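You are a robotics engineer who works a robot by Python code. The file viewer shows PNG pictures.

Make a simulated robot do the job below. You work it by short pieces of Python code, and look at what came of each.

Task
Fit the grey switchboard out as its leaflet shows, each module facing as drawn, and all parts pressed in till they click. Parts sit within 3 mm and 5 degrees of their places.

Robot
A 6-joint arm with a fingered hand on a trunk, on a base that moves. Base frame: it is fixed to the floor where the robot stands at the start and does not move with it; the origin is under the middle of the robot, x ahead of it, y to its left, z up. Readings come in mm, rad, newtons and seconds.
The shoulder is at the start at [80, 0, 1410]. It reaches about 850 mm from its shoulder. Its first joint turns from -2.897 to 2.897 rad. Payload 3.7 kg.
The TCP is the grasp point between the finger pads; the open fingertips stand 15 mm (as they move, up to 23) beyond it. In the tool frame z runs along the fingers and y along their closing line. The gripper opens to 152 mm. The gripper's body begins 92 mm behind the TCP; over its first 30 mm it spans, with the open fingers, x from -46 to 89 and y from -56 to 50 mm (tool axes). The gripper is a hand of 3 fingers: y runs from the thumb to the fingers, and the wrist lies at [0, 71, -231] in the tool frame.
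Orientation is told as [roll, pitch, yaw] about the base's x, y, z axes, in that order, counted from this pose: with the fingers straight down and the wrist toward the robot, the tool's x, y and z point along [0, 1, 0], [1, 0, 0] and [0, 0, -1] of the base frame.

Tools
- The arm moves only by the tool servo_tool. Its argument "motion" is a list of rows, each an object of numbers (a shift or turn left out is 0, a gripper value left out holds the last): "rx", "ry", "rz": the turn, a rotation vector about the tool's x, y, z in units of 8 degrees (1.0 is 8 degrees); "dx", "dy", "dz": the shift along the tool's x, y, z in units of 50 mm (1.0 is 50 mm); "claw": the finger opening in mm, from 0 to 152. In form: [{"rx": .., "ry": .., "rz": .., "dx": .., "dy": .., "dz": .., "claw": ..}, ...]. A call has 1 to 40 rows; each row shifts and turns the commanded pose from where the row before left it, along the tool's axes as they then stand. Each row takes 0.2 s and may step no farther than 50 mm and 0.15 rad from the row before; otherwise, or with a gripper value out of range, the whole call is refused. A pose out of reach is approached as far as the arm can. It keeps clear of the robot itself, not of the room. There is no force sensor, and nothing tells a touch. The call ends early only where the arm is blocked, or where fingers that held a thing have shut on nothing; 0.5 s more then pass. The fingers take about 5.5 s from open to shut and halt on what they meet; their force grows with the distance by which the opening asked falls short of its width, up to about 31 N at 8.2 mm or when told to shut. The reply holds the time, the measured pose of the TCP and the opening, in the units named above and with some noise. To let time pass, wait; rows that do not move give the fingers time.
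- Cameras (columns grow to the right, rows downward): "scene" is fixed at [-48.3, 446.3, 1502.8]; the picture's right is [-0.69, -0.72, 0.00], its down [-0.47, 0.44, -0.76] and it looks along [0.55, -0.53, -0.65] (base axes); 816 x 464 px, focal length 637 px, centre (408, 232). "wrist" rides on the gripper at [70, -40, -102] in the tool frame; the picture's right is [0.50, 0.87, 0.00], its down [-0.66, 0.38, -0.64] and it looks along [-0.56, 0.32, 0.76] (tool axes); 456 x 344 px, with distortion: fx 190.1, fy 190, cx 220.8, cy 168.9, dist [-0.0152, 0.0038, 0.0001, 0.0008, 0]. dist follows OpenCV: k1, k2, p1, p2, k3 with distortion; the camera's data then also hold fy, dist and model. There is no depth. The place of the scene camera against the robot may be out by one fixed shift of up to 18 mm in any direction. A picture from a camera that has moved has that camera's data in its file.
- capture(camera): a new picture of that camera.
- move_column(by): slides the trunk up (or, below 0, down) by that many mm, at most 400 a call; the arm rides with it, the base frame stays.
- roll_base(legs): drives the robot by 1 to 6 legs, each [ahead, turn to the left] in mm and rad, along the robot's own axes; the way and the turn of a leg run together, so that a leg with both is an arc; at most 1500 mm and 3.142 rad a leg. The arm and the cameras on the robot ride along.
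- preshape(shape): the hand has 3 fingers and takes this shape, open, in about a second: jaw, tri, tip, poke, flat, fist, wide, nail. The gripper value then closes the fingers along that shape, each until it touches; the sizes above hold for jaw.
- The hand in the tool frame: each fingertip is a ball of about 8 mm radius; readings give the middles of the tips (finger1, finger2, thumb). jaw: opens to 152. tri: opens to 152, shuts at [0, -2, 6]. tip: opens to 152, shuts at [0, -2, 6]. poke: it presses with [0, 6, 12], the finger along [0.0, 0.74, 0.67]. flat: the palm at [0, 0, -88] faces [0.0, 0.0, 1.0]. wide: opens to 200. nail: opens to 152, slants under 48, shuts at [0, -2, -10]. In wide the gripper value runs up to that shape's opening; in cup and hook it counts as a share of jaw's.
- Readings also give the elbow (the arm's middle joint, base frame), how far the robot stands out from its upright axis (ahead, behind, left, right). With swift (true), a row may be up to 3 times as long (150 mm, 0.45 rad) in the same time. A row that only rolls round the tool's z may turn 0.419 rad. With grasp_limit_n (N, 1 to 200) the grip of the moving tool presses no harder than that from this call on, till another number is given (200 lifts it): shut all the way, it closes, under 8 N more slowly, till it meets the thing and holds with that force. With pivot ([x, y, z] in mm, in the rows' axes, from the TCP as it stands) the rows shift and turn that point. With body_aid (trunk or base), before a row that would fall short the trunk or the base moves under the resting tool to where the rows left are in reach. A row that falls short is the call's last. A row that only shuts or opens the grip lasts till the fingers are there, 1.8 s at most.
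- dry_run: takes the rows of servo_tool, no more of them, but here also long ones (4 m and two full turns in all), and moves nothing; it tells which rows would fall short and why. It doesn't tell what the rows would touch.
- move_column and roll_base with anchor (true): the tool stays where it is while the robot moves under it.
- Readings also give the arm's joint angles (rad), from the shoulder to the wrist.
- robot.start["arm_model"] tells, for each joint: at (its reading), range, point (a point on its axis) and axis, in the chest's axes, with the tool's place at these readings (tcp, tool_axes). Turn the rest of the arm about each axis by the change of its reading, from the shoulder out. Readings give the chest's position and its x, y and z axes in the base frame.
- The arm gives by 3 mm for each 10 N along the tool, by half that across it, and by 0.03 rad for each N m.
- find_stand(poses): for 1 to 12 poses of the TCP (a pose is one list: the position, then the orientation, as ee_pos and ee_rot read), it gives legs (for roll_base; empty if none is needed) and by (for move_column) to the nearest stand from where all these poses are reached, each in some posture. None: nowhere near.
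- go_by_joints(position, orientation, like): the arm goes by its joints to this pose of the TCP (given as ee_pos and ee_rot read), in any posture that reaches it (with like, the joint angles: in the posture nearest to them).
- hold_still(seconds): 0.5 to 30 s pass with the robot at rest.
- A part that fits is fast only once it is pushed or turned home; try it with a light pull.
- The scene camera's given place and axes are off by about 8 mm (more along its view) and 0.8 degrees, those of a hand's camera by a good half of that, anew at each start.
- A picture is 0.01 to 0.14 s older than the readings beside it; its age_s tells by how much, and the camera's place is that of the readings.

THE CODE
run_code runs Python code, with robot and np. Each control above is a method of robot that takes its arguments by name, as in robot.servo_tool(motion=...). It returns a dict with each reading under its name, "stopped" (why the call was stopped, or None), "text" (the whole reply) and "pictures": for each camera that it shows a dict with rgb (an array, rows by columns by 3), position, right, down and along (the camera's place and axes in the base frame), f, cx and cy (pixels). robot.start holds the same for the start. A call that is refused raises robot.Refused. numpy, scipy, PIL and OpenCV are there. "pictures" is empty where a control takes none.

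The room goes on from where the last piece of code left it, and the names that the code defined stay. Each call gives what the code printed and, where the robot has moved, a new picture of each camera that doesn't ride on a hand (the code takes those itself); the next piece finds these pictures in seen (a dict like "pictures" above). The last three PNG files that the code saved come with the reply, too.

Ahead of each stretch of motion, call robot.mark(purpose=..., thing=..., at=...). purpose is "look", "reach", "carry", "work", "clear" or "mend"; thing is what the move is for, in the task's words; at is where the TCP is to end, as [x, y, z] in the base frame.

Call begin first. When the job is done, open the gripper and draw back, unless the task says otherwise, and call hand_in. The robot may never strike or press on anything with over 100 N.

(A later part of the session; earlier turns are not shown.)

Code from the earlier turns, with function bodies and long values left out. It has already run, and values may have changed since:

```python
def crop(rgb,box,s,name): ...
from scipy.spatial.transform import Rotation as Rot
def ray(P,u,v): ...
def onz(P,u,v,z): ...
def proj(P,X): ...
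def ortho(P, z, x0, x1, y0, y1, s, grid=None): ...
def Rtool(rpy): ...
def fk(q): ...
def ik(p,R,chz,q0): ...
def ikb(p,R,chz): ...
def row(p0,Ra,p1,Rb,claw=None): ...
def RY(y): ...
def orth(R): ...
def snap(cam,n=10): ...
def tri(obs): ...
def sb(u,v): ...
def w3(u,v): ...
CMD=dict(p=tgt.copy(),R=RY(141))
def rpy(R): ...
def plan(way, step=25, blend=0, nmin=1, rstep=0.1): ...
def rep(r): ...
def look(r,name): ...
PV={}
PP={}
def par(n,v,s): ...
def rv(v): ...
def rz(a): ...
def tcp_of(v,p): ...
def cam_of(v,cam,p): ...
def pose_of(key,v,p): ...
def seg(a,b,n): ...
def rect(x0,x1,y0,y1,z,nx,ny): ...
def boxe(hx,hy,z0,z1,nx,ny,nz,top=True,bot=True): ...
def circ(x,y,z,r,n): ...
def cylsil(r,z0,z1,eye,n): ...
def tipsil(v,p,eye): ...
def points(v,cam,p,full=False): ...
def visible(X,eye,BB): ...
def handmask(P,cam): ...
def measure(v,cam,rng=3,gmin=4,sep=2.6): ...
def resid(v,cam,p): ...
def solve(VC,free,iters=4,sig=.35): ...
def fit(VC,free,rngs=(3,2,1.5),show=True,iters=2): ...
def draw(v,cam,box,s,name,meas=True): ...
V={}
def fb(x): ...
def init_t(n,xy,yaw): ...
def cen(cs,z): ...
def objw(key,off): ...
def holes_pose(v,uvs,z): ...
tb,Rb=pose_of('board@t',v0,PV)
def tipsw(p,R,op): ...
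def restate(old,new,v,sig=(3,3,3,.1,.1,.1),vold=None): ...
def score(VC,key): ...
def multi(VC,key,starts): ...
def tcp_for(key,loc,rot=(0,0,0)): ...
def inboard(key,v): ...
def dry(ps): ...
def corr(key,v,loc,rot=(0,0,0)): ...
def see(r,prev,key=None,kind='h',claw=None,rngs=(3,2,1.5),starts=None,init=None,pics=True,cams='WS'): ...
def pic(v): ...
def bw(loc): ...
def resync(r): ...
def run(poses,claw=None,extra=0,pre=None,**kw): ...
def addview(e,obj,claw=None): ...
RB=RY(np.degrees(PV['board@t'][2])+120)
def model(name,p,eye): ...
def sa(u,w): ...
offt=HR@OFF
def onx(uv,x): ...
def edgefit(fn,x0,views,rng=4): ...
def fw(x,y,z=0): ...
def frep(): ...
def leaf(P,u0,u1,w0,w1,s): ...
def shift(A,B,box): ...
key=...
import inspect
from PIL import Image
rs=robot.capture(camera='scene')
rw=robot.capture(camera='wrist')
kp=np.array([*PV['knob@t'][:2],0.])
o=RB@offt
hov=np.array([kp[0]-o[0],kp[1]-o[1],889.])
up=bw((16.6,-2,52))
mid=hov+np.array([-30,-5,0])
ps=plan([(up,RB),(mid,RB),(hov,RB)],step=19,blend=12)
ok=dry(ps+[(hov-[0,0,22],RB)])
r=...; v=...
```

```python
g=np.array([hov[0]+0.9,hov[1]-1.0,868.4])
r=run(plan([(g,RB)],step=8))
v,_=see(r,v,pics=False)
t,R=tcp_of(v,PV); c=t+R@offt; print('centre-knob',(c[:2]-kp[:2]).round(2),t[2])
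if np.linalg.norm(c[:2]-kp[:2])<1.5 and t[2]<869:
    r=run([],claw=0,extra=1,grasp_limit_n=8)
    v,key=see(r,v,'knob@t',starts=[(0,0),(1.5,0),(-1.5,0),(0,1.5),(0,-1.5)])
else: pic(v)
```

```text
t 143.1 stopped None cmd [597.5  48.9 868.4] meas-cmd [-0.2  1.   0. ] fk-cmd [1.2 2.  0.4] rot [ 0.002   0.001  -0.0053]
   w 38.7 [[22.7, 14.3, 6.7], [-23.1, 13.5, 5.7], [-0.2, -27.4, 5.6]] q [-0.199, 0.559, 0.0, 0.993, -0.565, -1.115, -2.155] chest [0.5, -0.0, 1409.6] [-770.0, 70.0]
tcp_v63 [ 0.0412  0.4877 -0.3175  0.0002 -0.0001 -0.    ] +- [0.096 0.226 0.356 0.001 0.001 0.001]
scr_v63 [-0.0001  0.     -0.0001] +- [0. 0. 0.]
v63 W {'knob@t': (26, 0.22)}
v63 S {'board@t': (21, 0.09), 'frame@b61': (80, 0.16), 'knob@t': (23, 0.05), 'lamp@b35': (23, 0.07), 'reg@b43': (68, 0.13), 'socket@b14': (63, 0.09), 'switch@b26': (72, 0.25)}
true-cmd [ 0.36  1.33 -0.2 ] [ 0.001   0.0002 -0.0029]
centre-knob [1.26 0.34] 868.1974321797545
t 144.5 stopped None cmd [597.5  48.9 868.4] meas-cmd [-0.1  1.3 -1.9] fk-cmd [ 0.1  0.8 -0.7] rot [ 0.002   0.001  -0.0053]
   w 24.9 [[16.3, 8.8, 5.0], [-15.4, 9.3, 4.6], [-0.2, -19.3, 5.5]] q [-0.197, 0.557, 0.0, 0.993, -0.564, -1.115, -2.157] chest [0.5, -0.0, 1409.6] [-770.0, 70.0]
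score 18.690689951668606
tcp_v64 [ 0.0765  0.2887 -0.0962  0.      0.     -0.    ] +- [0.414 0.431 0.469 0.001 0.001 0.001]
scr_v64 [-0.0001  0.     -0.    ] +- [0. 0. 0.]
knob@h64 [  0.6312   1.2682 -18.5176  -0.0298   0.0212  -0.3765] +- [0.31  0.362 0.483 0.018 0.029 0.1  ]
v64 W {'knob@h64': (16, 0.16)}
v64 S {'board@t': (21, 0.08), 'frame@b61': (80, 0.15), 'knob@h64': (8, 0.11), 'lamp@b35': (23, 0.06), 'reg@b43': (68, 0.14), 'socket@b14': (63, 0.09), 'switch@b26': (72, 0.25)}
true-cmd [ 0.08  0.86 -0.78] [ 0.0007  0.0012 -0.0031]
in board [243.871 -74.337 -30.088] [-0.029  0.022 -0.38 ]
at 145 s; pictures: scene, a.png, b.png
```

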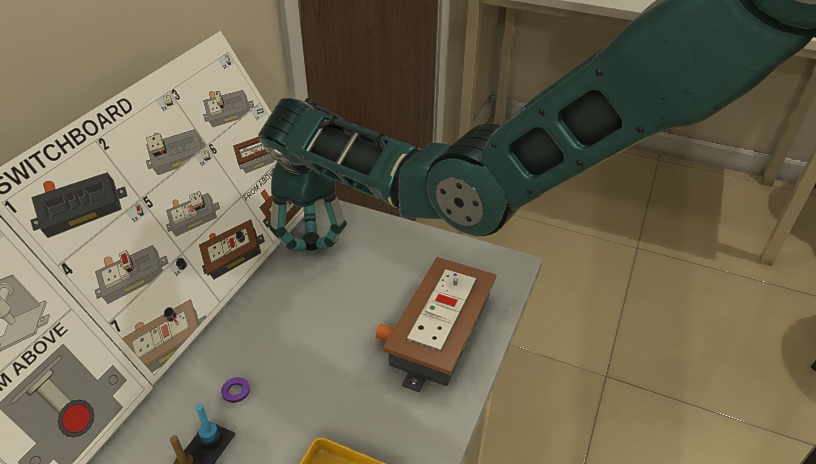

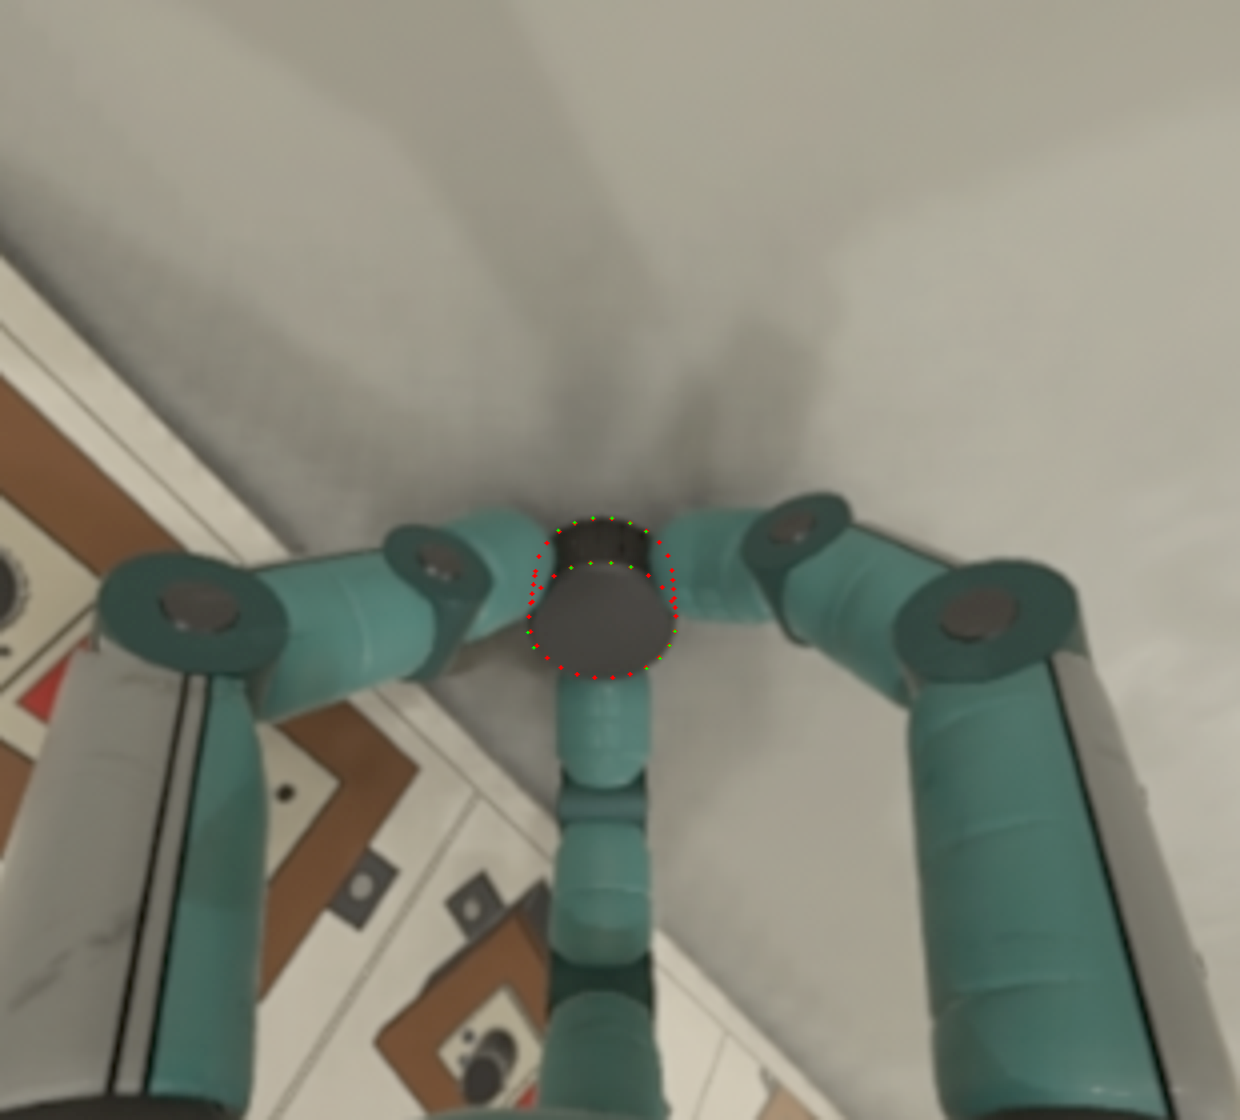

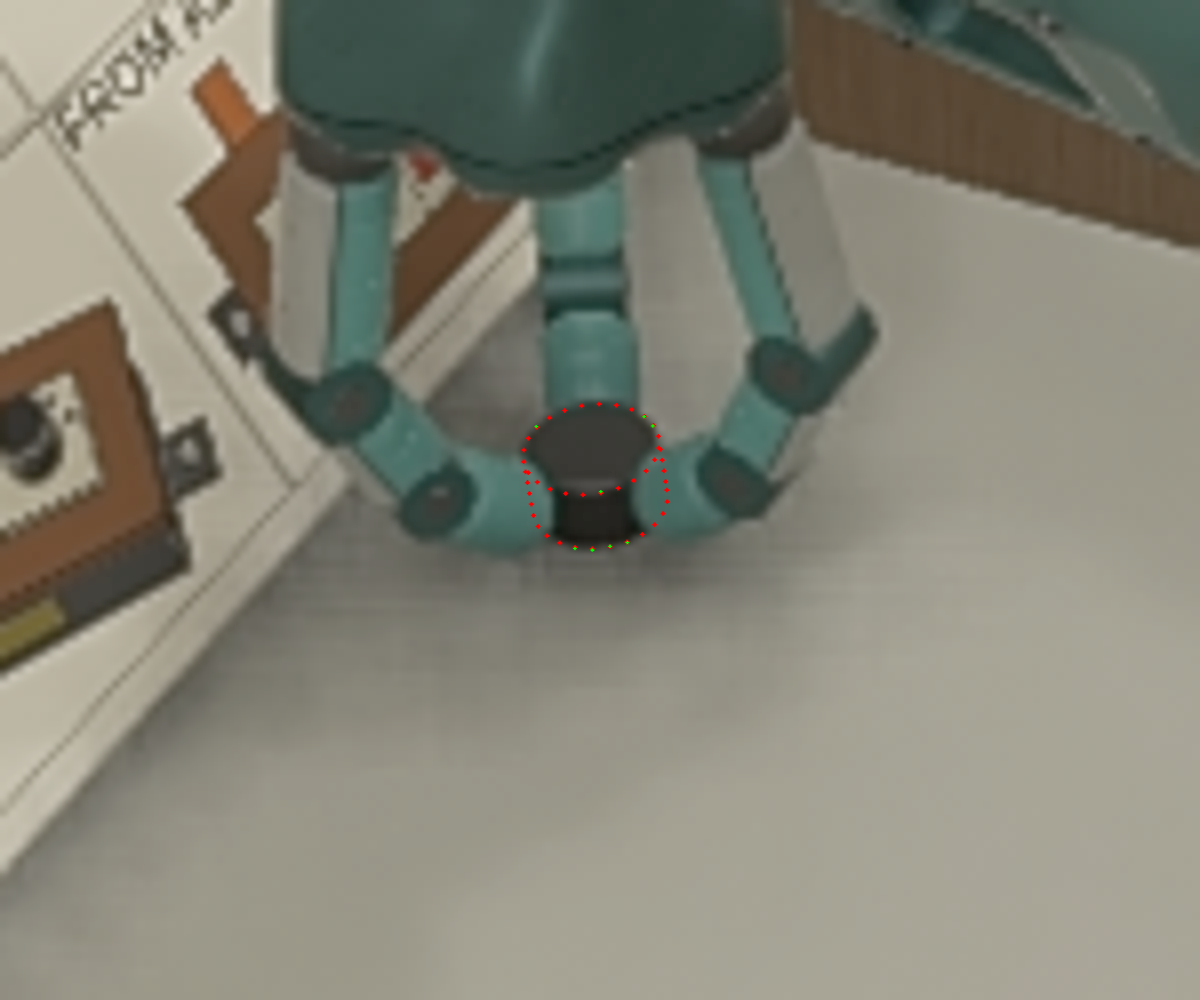

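```python
PV[key][3:]=0; PV[key][:3]=[0.85,1.55,-18.6]; PP[key]=PV[key].copy()
SH=np.array([-0.08,-45.05])
p1,R1=tcp_for(key,(*SH,30)); print(p1,Rot.from_matrix(R1@RB.T).as_rotvec())
a=CMD['p']+[-2,0,22]; b=np.array([540,40,p1[2]+6]); c=p1+[12,3,8]
ps=plan([(a,RB),(b,RB),(c,R1),(p1,R1)],step=20,blend=14)
print(np.array([p for p,_ in ps]).round(1))
if dry(ps):
    robot.mark(purpose='carry',thing='black knob',at=tcp_for(key,(*SH,13))[0].tolist())
    r=run(ps)
    v,key=see(r,v,key)
```

```text
[361.62460144 -19.49369541 927.78810758] [ 0.  0. -0.]
[[596.6  48.9 877.8]
 [589.6  48.  893.7]
 [575.8  45.8 905.8]
 [561.   43.4 917.3]
 [546.1  40.8 928.3]
 [529.6  36.4 933.7]
 [511.8  30.4 934.1]
 [493.9  24.3 934.3]
 [476.   18.3 934.6]
 [458.1  12.2 934.8]
 [440.2   6.1 935. ]
 [422.3   0.  935.2]
 [404.4  -6.  935.4]
 [386.5 -12.1 935.6]
 [369.4 -17.5 932.6]
 [361.6 -19.5 927.8]]
every row is in reach
t 148.2 stopped None cmd [361.6 -19.5 927.8] meas-cmd [-0.7  1.4 -0.5] fk-cmd [-1.3  1.  -1.4] rot [ 0.002   0.001  -0.0053]
   w 24.2 [[16.3, 8.8, 5.0], [-16.7, 8.3, 6.5], [-0.2, -19.3, 5.5]] q [-0.106, -0.168, 0.0, 2.217, -0.456, -1.51, -2.487] chest [0.4, -0.0, 1409.6] [-770.0, 70.0]
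tcp_v65 [-0.2882  0.7548 -0.2816 -0.0006 -0.0003  0.0005] +- [0.08  0.096 0.154 0.001 0.001 0.001]
scr_v65 [-0.0001  0.     -0.    ] +- [0. 0. 0.]
knob@h65 [  0.7105   0.9562 -17.9786  -0.025   -0.0061  -0.0166] +- [0.282 0.261 0.241 0.02  0.028 0.099]
v65 W {'board@t': (1, 0.37), 'frame@b61': (45, 0.06), 'knob@h65': (13, 0.1), 'lamp@b35': (3, 0.14), 'reg@b43': (16, 0.09), 'socket@b14': (49, 0.11), 'switch@b26': (43, 0.34)}
v65 S {'board@t': (21, 0.13), 'frame@b61': (64, 0.13), 'knob@h65': (9, 0.14), 'lamp@b35': (23, 0.07), 'reg@b43': (23, 0.17), 'socket@b14': (63, 0.09), 'switch@b26': (66, 0.23)}
true-cmd [-0.86  1.4  -0.84] [ 0.0001  0.0007 -0.0027]
in board [ -0.472 -44.013  29.783] [-0.025 -0.005 -0.019]
at 148 s; pictures: scene, a.png, b.png
```

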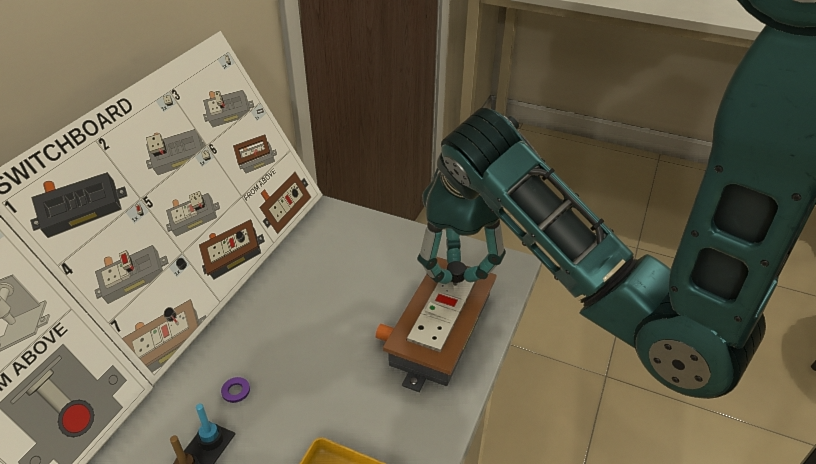

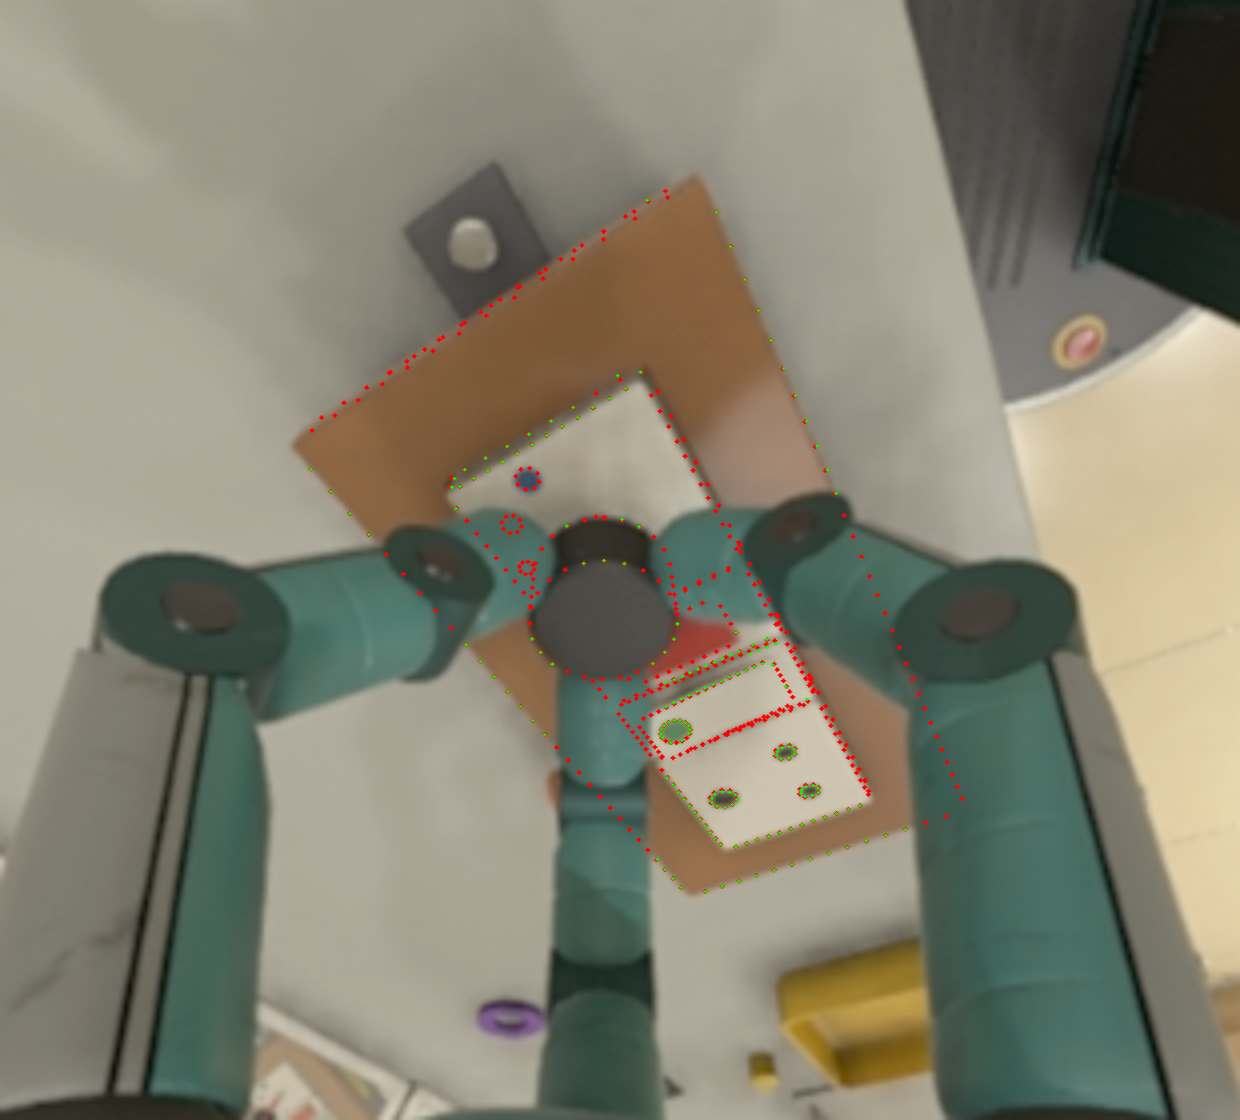

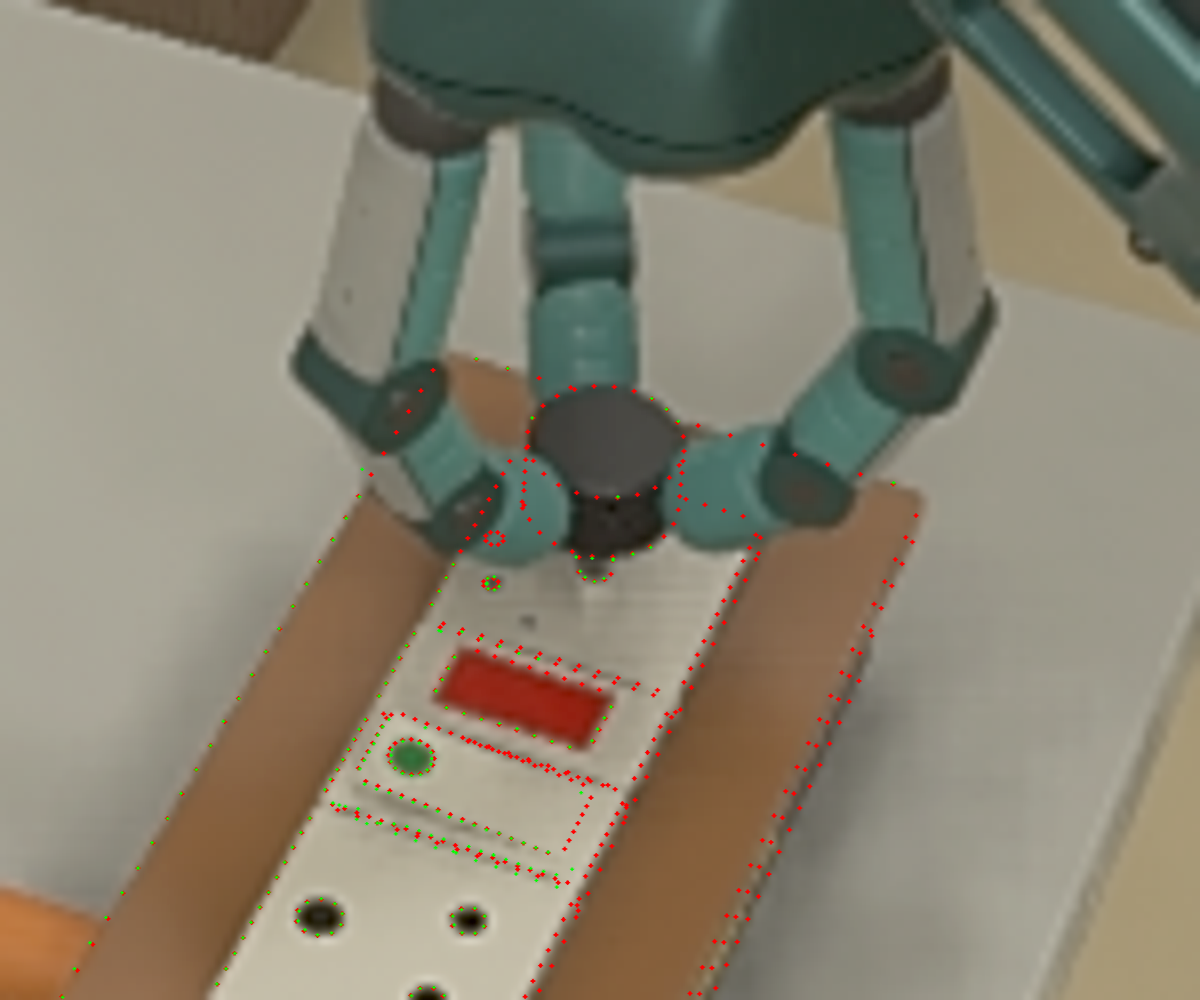

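```python
from scipy.ndimage import map_coordinates, gaussian_filter1d
from scipy.optimize import least_squares
import cv2
print(v['S'].keys(), v['W'].keys(), type(v['S'].get('rgb')), cam_of(v,'W',PV).keys() if isinstance(cam_of(v,'W',PV),dict) else type(cam_of(v,'W',PV)))
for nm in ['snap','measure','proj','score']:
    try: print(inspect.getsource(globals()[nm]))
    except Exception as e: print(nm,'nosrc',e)
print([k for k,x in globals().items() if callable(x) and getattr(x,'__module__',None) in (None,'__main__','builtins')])
```

```text
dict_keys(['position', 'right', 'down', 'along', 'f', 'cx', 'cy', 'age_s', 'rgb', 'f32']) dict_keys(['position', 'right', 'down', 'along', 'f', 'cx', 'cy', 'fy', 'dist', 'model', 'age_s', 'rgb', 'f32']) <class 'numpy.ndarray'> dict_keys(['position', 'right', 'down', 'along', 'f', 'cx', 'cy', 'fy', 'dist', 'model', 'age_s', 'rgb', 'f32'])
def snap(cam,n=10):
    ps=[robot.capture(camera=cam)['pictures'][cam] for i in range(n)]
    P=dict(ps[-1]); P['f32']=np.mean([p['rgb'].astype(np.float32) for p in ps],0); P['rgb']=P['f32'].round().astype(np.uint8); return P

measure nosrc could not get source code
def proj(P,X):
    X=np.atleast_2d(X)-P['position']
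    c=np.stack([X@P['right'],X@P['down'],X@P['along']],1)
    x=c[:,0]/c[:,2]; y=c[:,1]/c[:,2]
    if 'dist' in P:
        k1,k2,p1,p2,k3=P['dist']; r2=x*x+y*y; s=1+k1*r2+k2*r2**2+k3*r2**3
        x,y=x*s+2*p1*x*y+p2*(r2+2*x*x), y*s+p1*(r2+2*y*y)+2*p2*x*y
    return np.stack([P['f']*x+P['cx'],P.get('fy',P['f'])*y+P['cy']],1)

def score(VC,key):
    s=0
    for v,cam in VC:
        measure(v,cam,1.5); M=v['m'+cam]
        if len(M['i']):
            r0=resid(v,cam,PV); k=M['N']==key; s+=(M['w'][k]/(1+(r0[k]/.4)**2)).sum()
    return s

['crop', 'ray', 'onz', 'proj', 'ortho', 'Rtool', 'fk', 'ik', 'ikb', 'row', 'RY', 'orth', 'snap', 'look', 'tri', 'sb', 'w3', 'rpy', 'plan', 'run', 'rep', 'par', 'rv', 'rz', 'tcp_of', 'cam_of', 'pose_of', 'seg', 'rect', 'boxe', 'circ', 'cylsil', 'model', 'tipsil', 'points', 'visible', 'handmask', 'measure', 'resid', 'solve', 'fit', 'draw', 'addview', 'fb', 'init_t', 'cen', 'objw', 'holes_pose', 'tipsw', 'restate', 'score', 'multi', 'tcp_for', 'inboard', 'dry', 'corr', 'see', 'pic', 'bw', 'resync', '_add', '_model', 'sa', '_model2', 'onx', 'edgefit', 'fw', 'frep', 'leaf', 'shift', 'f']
at 148 s; pictures: none, as the robot has not moved
```

```python
def kpts(t,R,ang,top,rad=None,h=None):
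    rad=rad or PV['kd'][0]; h=h or PV['kd'][1]
    return t+np.c_[rad*np.cos(ang),rad*np.sin(ang),top*h]@R.T
def kmeas(v,cam,key):
    P=cam_of(v,cam,PV); t,R=pose_of(key,v,PV); img=v[cam]['f32']; out=[]
    cl=R.T@(P['position']-t)
    s=np.linspace(-2.2,2.2,23)
    for top in (1,0):
        for a in np.radians(np.arange(0,360,5)):
            facing=(cl[0]*np.cos(a)+cl[1]*np.sin(a)-PV['kd'][0])/np.hypot(*cl[:2])
            if not top and facing<.2: continue
            if top and abs(facing)<.0: continue
            q=proj(P,kpts(t,R,np.array([a-.02,a,a+.02]),np.ones(3)*top)); c=proj(P,t+R@[0,0,top*PV['kd'][1]])[0]
            tg=q[2]-q[0]; n=np.array([tg[1],-tg[0]]); n/=np.linalg.norm(n); n*=np.sign(n@(q[1]-c))
            xy=q[1]+s[:,None]*n
            pr=np.stack([map_coordinates(img[...,k],[xy[:,1]+PO,xy[:,0]+PO],order=1) for k in range(3)],1)
            i,o=pr[:3].mean(0),pr[-3:].mean(0)
            if i.max()>90 or abs(i[1]-i[0])>7: continue
            inner=top and facing>0
            if inner and (o.max()>70 or abs(o[1]-o[0])>6 or facing<.7): continue
            if not top and (o[1]-o[0])>4: continue
            d=o-i
            if np.linalg.norm(d)<18: continue
            u=(pr-i)@d/(d@d)
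            if np.abs(pr-i-u[:,None]*d).max()>6: continue
            j=np.where((u[:-1]<.5)&(u[1:]>=.5))[0]
            if len(j)!=1: continue
            j=j[0]; e=s[j]+(0.5-u[j])/(u[j+1]-u[j])*.2
            if abs(e)>1.3: continue
            out.append((a,top,*(q[1]+e*n),*n,inner))
    return np.array(out)
def kfit(VC,key,it=3,tilt=.03,free_dims=False,show=True):
    x0=PV[key].copy(); n=min(5,len(x0)) if len(x0)>3 else 2
    for _ in range(it):
        M=[kmeas(v,c,key) for v,c in VC]
        def f(x):
            PV[key][:n]=x[:n]; o=[]
            for (v,c),m in zip(VC,M):
                t,R=pose_of(key,v,PV); q=proj(cam_of(v,c,PV),kpts(t,R,m[:,0],m[:,1],*(x[n:] if free_dims else ())))
                o.append(((q-m[:,2:4])*m[:,4:6]).sum(1)/.15)
            f.o=o
            return np.r_[np.concatenate(o),x[3:n]/tilt]
        s=least_squares(f,np.r_[PV[key][:n],PV['kd'] if free_dims else []],loss='soft_l1',x_scale='jac'); f(s.x)
    if show: print(key,s.x.round(3),'+-',np.sqrt(np.diag(np.linalg.inv(s.jac.T@s.jac))).round(3),[(c,len(o),round(.15*np.sqrt((o**2).mean()),2),round(.15*o.mean(),2)) for (v,c),o in zip(VC,f.o)])
    return M
Vd=V if isinstance(V,dict) else {x['name']:x for x in V}
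k0=PV['knob@t'].copy()
for PO in (0,-.5):
    for cams in ('W','S','WS'):
        kfit([(Vd[n],c) for n in ('v62','v63') for c in cams],'knob@t',free_dims=True); PV['knob@t']=k0.copy()
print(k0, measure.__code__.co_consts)
```

```text
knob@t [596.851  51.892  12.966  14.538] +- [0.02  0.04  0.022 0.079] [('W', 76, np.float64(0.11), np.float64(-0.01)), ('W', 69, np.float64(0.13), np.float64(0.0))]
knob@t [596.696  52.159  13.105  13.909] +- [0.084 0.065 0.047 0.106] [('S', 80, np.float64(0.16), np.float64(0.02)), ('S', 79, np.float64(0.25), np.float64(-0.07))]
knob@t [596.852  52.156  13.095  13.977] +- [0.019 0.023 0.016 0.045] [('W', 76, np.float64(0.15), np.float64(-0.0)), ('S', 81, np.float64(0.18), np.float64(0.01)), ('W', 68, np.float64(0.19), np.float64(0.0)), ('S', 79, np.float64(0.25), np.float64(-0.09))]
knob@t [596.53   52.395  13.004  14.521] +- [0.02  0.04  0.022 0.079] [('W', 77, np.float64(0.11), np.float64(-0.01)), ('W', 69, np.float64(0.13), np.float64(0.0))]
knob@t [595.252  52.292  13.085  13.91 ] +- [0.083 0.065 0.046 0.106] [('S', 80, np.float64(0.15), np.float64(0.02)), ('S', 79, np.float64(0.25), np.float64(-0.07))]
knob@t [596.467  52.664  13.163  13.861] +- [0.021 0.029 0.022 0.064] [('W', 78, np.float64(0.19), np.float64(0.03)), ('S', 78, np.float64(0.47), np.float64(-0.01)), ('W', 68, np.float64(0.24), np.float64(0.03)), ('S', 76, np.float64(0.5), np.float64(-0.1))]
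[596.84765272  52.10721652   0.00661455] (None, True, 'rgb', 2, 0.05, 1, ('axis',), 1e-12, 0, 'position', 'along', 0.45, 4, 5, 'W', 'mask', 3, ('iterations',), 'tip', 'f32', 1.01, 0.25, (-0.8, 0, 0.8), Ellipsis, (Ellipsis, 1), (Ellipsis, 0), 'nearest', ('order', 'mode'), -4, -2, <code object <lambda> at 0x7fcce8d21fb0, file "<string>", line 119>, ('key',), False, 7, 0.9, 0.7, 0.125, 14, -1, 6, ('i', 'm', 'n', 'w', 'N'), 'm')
at 148 s; pictures: none, as the robot has not moved
```

```python
PO=0
PV['kd'][:]=[13.03,14.0]
for cams in ('W','WS'):
    kfit([(Vd['v64'],c) for c in cams],'knob@h64'); print(inboard('knob@h64',Vd['v64']))
    M=kfit([(v,c) for c in cams],key); print(inboard(key,v))
def kpic(v,key,M):
    ims=[]
    for c,m in zip('WS',M):
        t,R=pose_of(key,v,PV); u,w=proj(cam_of(v,c,PV),t+[0,0,7])[0].astype(int); hw=32 if c=='W' else 20; sc=800//(2*hw)
        im=cv2.resize((255*(v[c]['f32'][w-hw:w+hw,u-hw:u+hw]/255)**.6).astype(np.uint8),None,fx=sc,fy=sc,interpolation=cv2.INTER_CUBIC)
        for top in (0,1):
            for q in proj(cam_of(v,c,PV),kpts(t,R,np.radians(np.arange(0,360,5)),np.ones(72)*top)): cv2.circle(im,tuple(((q-[u-hw,w-hw]+.5)*sc).astype(int).tolist()),2,(255,0,0),-1)
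        for q in m[:,2:4]: cv2.circle(im,tuple(((q-[u-hw,w-hw]+.5)*sc).astype(int).tolist()),2,(0,255,0),-1)
        ims.append(cv2.resize(im,(800,800)))
    Image.fromarray(np.hstack(ims)).save('k.png')
kpic(v,key,M)
print(PV['reg@b43'],PV['md'],inboard('reg@b43',v))
```

```text
knob@h64 [  0.466  -0.114 -16.08   -0.025   0.002] +- [0.094 0.14  0.182 0.006 0.007] [('W', 58, np.float64(0.15), np.float64(0.0))]
(array([243.70326291, -75.721175  , -27.65094844]), array([-0.02420524,  0.00308308, -0.00306635]))
knob@h65 [  0.108   0.054 -16.157  -0.037  -0.017] +- [0.133 0.133 0.192 0.006 0.01 ] [('W', 54, np.float64(0.23), np.float64(0.01))]
(array([ -1.07599306, -44.91451539,  31.60475192]), array([-0.0366106 , -0.0167168 , -0.01934634]))
knob@h64 [  1.06    1.314 -18.324  -0.024  -0.006] +- [0.084 0.071 0.053 0.004 0.006] [('W', 56, np.float64(0.32), np.float64(-0.2)), ('S', 60, np.float64(0.16), np.float64(-0.06))]
(array([244.30047092, -74.2925747 , -29.89400165]), array([-0.02289851, -0.00490887, -0.00307148]))
knob@h65 [  0.68    1.088 -17.689  -0.021  -0.015] +- [0.074 0.07  0.062 0.004 0.007] [('W', 53, np.float64(0.3), np.float64(-0.17)), ('S', 52, np.float64(0.28), np.float64(-0.09))]
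(array([ -0.50177372, -43.88191407,  30.07278491]), array([-0.02109019, -0.01406992, -0.01935055]))
[ -0.07794449 -45.04816101 -18.69022055   0.00101021  -0.00056205   0.00906584] [22.41077068 22.16978597 10.88910972 18.45783055 19.65731784  8.36559576 19.42130573 30.90921205] (array([ -0.07794449, -45.04816101, -18.69022055]), array([ 0.00101021, -0.00056205,  0.00906584]))
at 148 s; pictures: k.png
```

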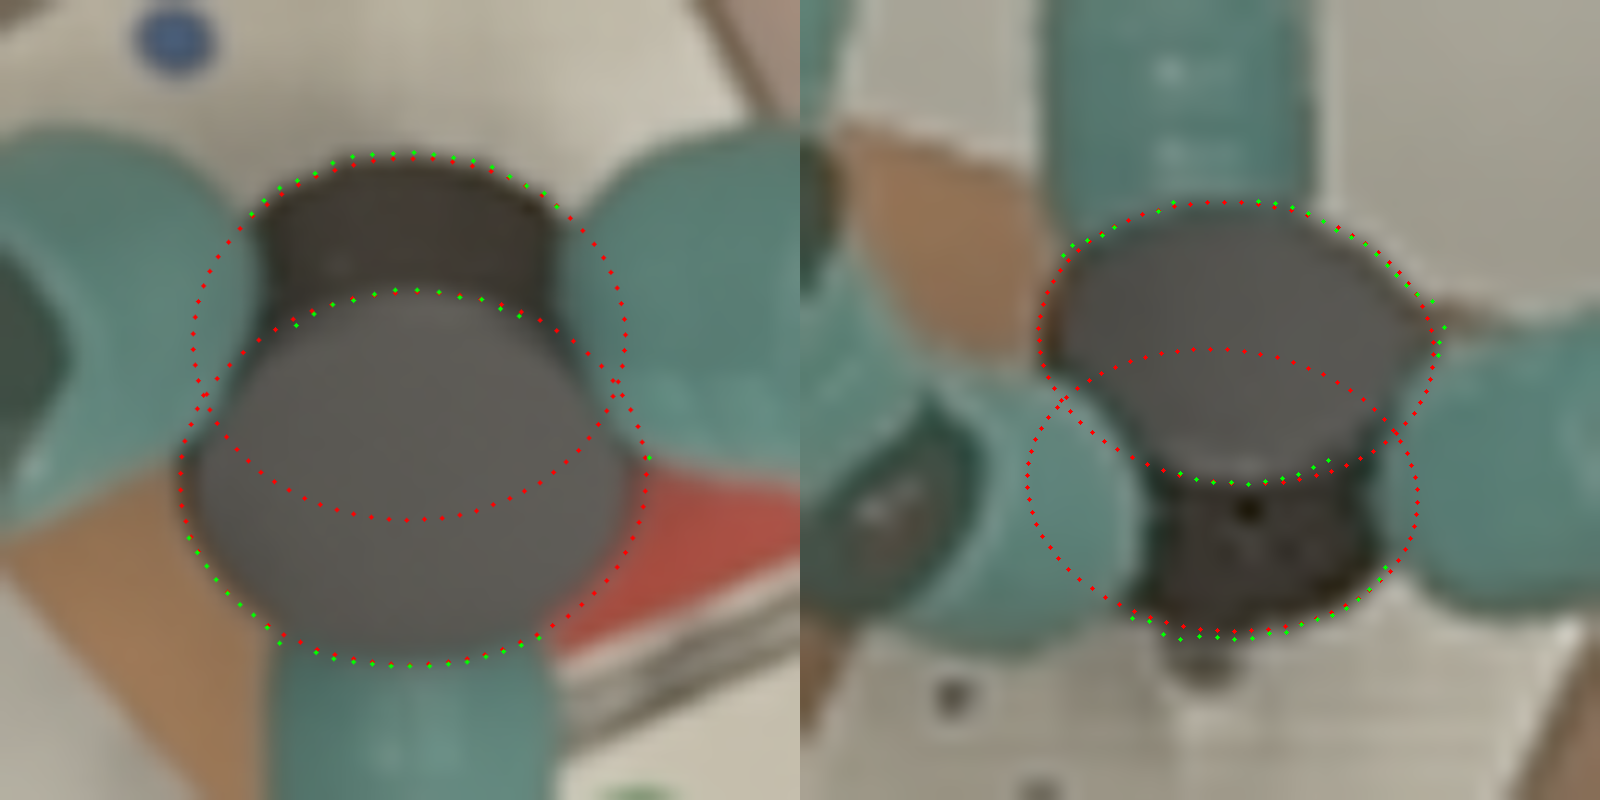

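```python
loc,rot=inboard(key,v); loc=loc+np.array([rot[1],-rot[0],0])*4
d=np.r_[SH,23.6]-loc; print(d)
r=run(plan([(CMD['p']+Rb@d,RB)],step=4))
v,key=see(r,v,key,pics=False)
M=kfit([(v,c) for c in 'WS'],key); print(inboard(key,v)); kpic(v,key,M)
```

```text
[ 0.47805339 -1.25244669 -6.47278491]
t 149.3 stopped None cmd [362.6 -20.5 921.3] meas-cmd [ 0.3  1.7 -0.7] fk-cmd [ 0.1  1.1 -1.2] rot [ 0.0026  0.0018 -0.0053]
   w 24.2 [[16.3, 8.8, 5.0], [-16.7, 8.3, 6.5], [-0.2, -19.3, 5.5]] q [-0.101, -0.168, 0.0, 2.192, -0.454, -1.485, -2.48] chest [0.2, 0.1, 1409.6] [-770.0, 70.0]
tcp_v66 [-0.0073  0.2318 -0.362  -0.0009 -0.0001  0.    ] +- [0.074 0.095 0.152 0.001 0.001 0.001]
scr_v66 [-0.0001  0.     -0.    ] +- [0. 0. 0.]
knob@h66 [  0.4289   0.6685 -17.7583  -0.025    0.0116  -0.0153] +- [0.271 0.321 0.336 0.019 0.027 0.1  ]
v66 W {'board@t': (2, 0.56), 'frame@b61': (44, 0.09), 'knob@h66': (14, 0.08), 'lamp@b35': (8, 0.08), 'reg@b43': (14, 0.08), 'socket@b14': (49, 0.1), 'switch@b26': (49, 0.31)}
v66 S {'board@t': (21, 0.12), 'frame@b61': (65, 0.13), 'knob@h66': (5, 0.16), 'lamp@b35': (23, 0.08), 'reg@b43': (11, 0.29), 'socket@b14': (63, 0.1), 'switch@b26': (66, 0.25)}
true-cmd [ 0.12  0.98 -0.9 ] [ 0.0001  0.001  -0.0031]
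in board [  0.459 -46.327  23.47 ] [-0.024  0.013 -0.018]
knob@h66 [  0.554   0.908 -17.732  -0.023  -0.002] +- [0.078 0.073 0.061 0.005 0.006] [('W', 58, np.float64(0.31), np.float64(-0.2)), ('S', 52, np.float64(0.3), np.float64(-0.13))]
(array([  0.58528128, -46.08791881,  23.49599498]), array([-0.02298537, -0.00063288, -0.01839609]))
at 149 s; pictures: scene, k.png
```

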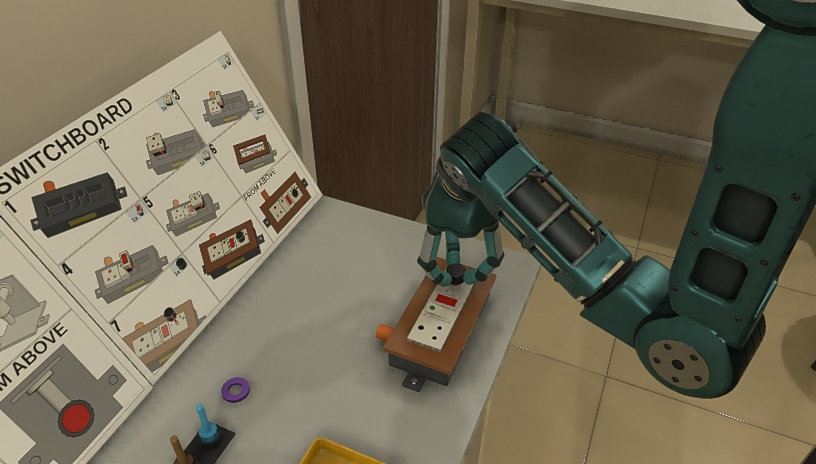

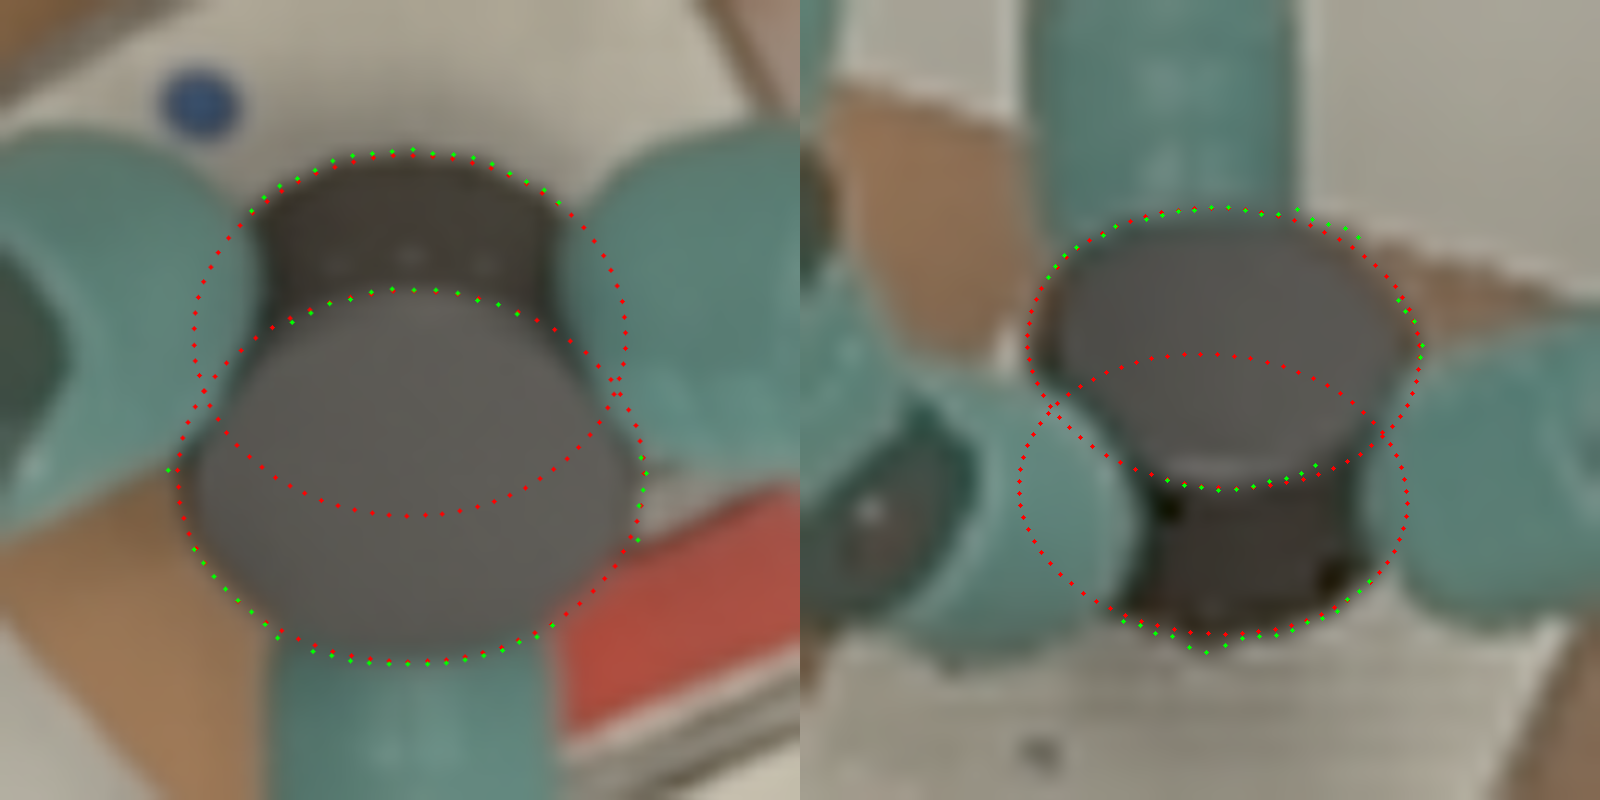

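```python
prev=None
for n in ['v%d'%i for i in [6,7,8,9,10,19,20,21,22,28,29,30,31,32,38,39,40,41,52,53,54,55,56,65,66]]:
    x=Vd[n]; t,R=tcp_of(x,PV)
    print(n,'cmd',(Rb.T@(x['cp']-bw((0,0,0)))).round(2),'err',(Rb.T@(t-x['cp'])).round(2),x['r']['joint angles'],x['r']['time_s'])
```

```text
v6 cmd [-7.73 40.8  34.94] err [ 0.3   1.28 -0.19] [-0.473, -0.283, 0.0, 2.255, -0.578, -1.539, -2.159] 20.6
v7 cmd [-8.15 39.21 32.7 ] err [-0.25  1.05  0.07] [-0.476, -0.267, 0.0, 2.239, -0.586, -1.562, -2.176] 21.5
v8 cmd [-7.44 39.8  27.51] err [0.09 0.84 0.77] [-0.49, -0.264, 0.0, 2.217, -0.604, -1.557, -2.162] 22.8
v9 cmd [-7.62 40.   16.48] err [-0.25  0.34  2.22] [-0.478, -0.271, 0.0, 2.189, -0.592, -1.52, -2.149] 24.1
v10 cmd [-0.02 44.78 40.59] err [  0.58  -1.3  -16.16] [-0.478, -0.269, 0.0, 2.189, -0.592, -1.525, -2.152] 26.1
v19 cmd [-10.7    8.39  42.54] err [ 0.49 -0.7  -0.91] [-0.342, -0.22, 0.0, 2.241, -0.579, -1.614, -2.251] 46.8
v20 cmd [-12.47  10.    37.43] err [ 0.91 -0.33 -0.59] [-0.361, -0.244, 0.0, 2.238, -0.59, -1.574, -2.234] 47.9
v21 cmd [-12.85   9.67  30.44] err [ 1.02 -0.34 -0.59] [-0.368, -0.251, 0.0, 2.213, -0.602, -1.55, -2.203] 49.4
v22 cmd [-12.9    9.48  28.21] err [ 0.36 -1.54  1.59] [-0.36, -0.257, 0.0, 2.217, -0.595, -1.538, -2.213] 51.7
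v28 cmd [117.72 195.35  30.81] err [-0.14 -0.5  -1.21] [-0.883, 0.236, 0.0, 1.672, -0.705, -1.749, -1.887] 63.4
v29 cmd [ -9.14 -14.77  42.4 ] err [ 0.17  0.04 -1.44] [-0.209, -0.222, 0.0, 2.243, -0.483, -1.522, -2.388] 67.3
v30 cmd [ -9.11 -13.78  38.79] err [-0.   -0.85 -0.61] [-0.211, -0.225, 0.0, 2.234, -0.485, -1.511, -2.381] 68.2
v31 cmd [ -9.   -12.95  33.89] err [ 0.01 -0.49  0.22] [-0.23, -0.229, 0.0, 2.218, -0.506, -1.504, -2.363] 69.5
v32 cmd [ -9.   -12.95  33.19] err [-0.07 -0.75  0.29] [-0.229, -0.229, 0.0, 2.217, -0.504, -1.499, -2.361] 71.2
v38 cmd [ -4.57 -46.74  41.02] err [ 0.02 -0.33 -1.27] [-0.084, -0.187, 0.0, 2.204, -0.435, -1.466, -2.491] 86.2
v39 cmd [ -4.46 -45.46  37.61] err [ 0.12 -0.86 -0.99] [-0.086, -0.19, 0.0, 2.192, -0.436, -1.454, -2.482] 86.8
v40 cmd [ -4.54 -44.88  31.93] err [ 0.1  -0.5  -0.26] [-0.094, -0.195, 0.0, 2.178, -0.442, -1.438, -2.468] 87.9
v41 cmd [ -4.54 -44.88  31.93] err [-0.04  0.13 -0.55] [-0.094, -0.197, 0.0, 2.178, -0.44, -1.438, -2.468] 89.7
v52 cmd [150.72  -7.8    6.31] err [-0.8   0.92 -1.65] [-0.358, 0.314, 0.0, 1.461, -0.702, -1.682, -1.759] 115.6
v53 cmd [ -0.37 -40.03  34.53] err [-1.01  1.71 -0.41] [-0.195, -0.093, 0.0, 2.096, -0.684, -1.768, -2.007] 118.9
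v54 cmd [  0.65 -41.7   31.56] err [-0.77  0.91 -1.16] [-0.195, -0.096, 0.0, 2.08, -0.689, -1.749, -1.995] 120.0
v55 cmd [  0.44 -40.9   27.66] err [-0.55  1.08 -0.62] [-0.194, -0.093, 0.0, 2.066, -0.682, -1.749, -1.986] 121.3
v56 cmd [  0.44 -40.9   23.66] err [-0.85  1.06 -0.97] [-0.194, -0.096, 0.0, 2.053, -0.681, -1.737, -1.974] 122.4
v65 cmd [ -0.9 -46.6  48.6] err [-0.25  1.62 -0.84] [-0.106, -0.168, 0.0, 2.217, -0.456, -1.51, -2.487] 148.2
v66 cmd [ -0.43 -47.85  42.13] err [ 0.5   0.85 -0.9 ] [-0.101, -0.168, 0.0, 2.192, -0.454, -1.485, -2.48] 149.3
at 149 s; pictures: none, as the robot has not moved
```

```python
p0=CMD['p'].copy(); dd=np.array([-.5,.7])
ps=[(p0+Rb@np.r_[dd,-z],RB) for z in (0.3,0.7,1.5,2.7,4.2)]
r=run(ps)
v,key=see(r,v,key,pics=False)
M=kfit([(v,c) for c in 'WS'],key); print(inboard(key,v)); kpic(v,key,M)
```

```text
t 150.8 stopped None cmd [361.8 -20.  917.1] meas-cmd [-0.2  1.2 -1. ] fk-cmd [-0.7  0.7 -1.1] rot [ 0.002   0.001  -0.0053]
   w 24.0 [[15.8, 8.8, 6.1], [-16.7, 8.3, 6.5], [-0.2, -19.3, 5.5]] q [-0.103, -0.176, 0.0, 2.183, -0.456, -1.471, -2.473] chest [0.4, -0.0, 1409.6] [-770.0, 70.0]
tcp_v67 [-0.0086  0.2803 -0.0974 -0.001  -0.0005  0.0002] +- [0.069 0.098 0.149 0.001 0.001 0.001]
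scr_v67 [-0.0001  0.     -0.0001] +- [0. 0. 0.]
knob@h67 [  0.4005   0.8852 -18.1877  -0.0242   0.0273  -0.0154] +- [0.351 0.274 0.261 0.019 0.03  0.1  ]
v67 W {'board@t': (1, 0.4), 'frame@b61': (43, 0.06), 'knob@h67': (11, 0.18), 'lamp@b35': (9, 0.08), 'reg@b43': (13, 0.1), 'socket@b14': (49, 0.07), 'switch@b26': (53, 0.34)}
v67 S {'board@t': (21, 0.12), 'frame@b61': (66, 0.12), 'knob@h67': (10, 0.07), 'lamp@b35': (23, 0.05), 'reg@b43': (9, 0.51), 'socket@b14': (63, 0.1), 'switch@b26': (65, 0.24)}
true-cmd [-0.29  0.8  -0.68] [-0.0006  0.0007 -0.0025]
in board [ -0.515 -45.42   19.061] [-0.024  0.028 -0.018]
knob@h67 [  0.829   0.983 -17.9    -0.029  -0.008] +- [0.072 0.07  0.058 0.004 0.006] [('W', 60, np.float64(0.35), np.float64(-0.18)), ('S', 48, np.float64(0.23), np.float64(-0.1))]
(array([ -0.08602543, -45.32273886,  19.34885642]), array([-0.02894444, -0.00688807, -0.01791652]))
at 151 s; pictures: scene, k.png
```

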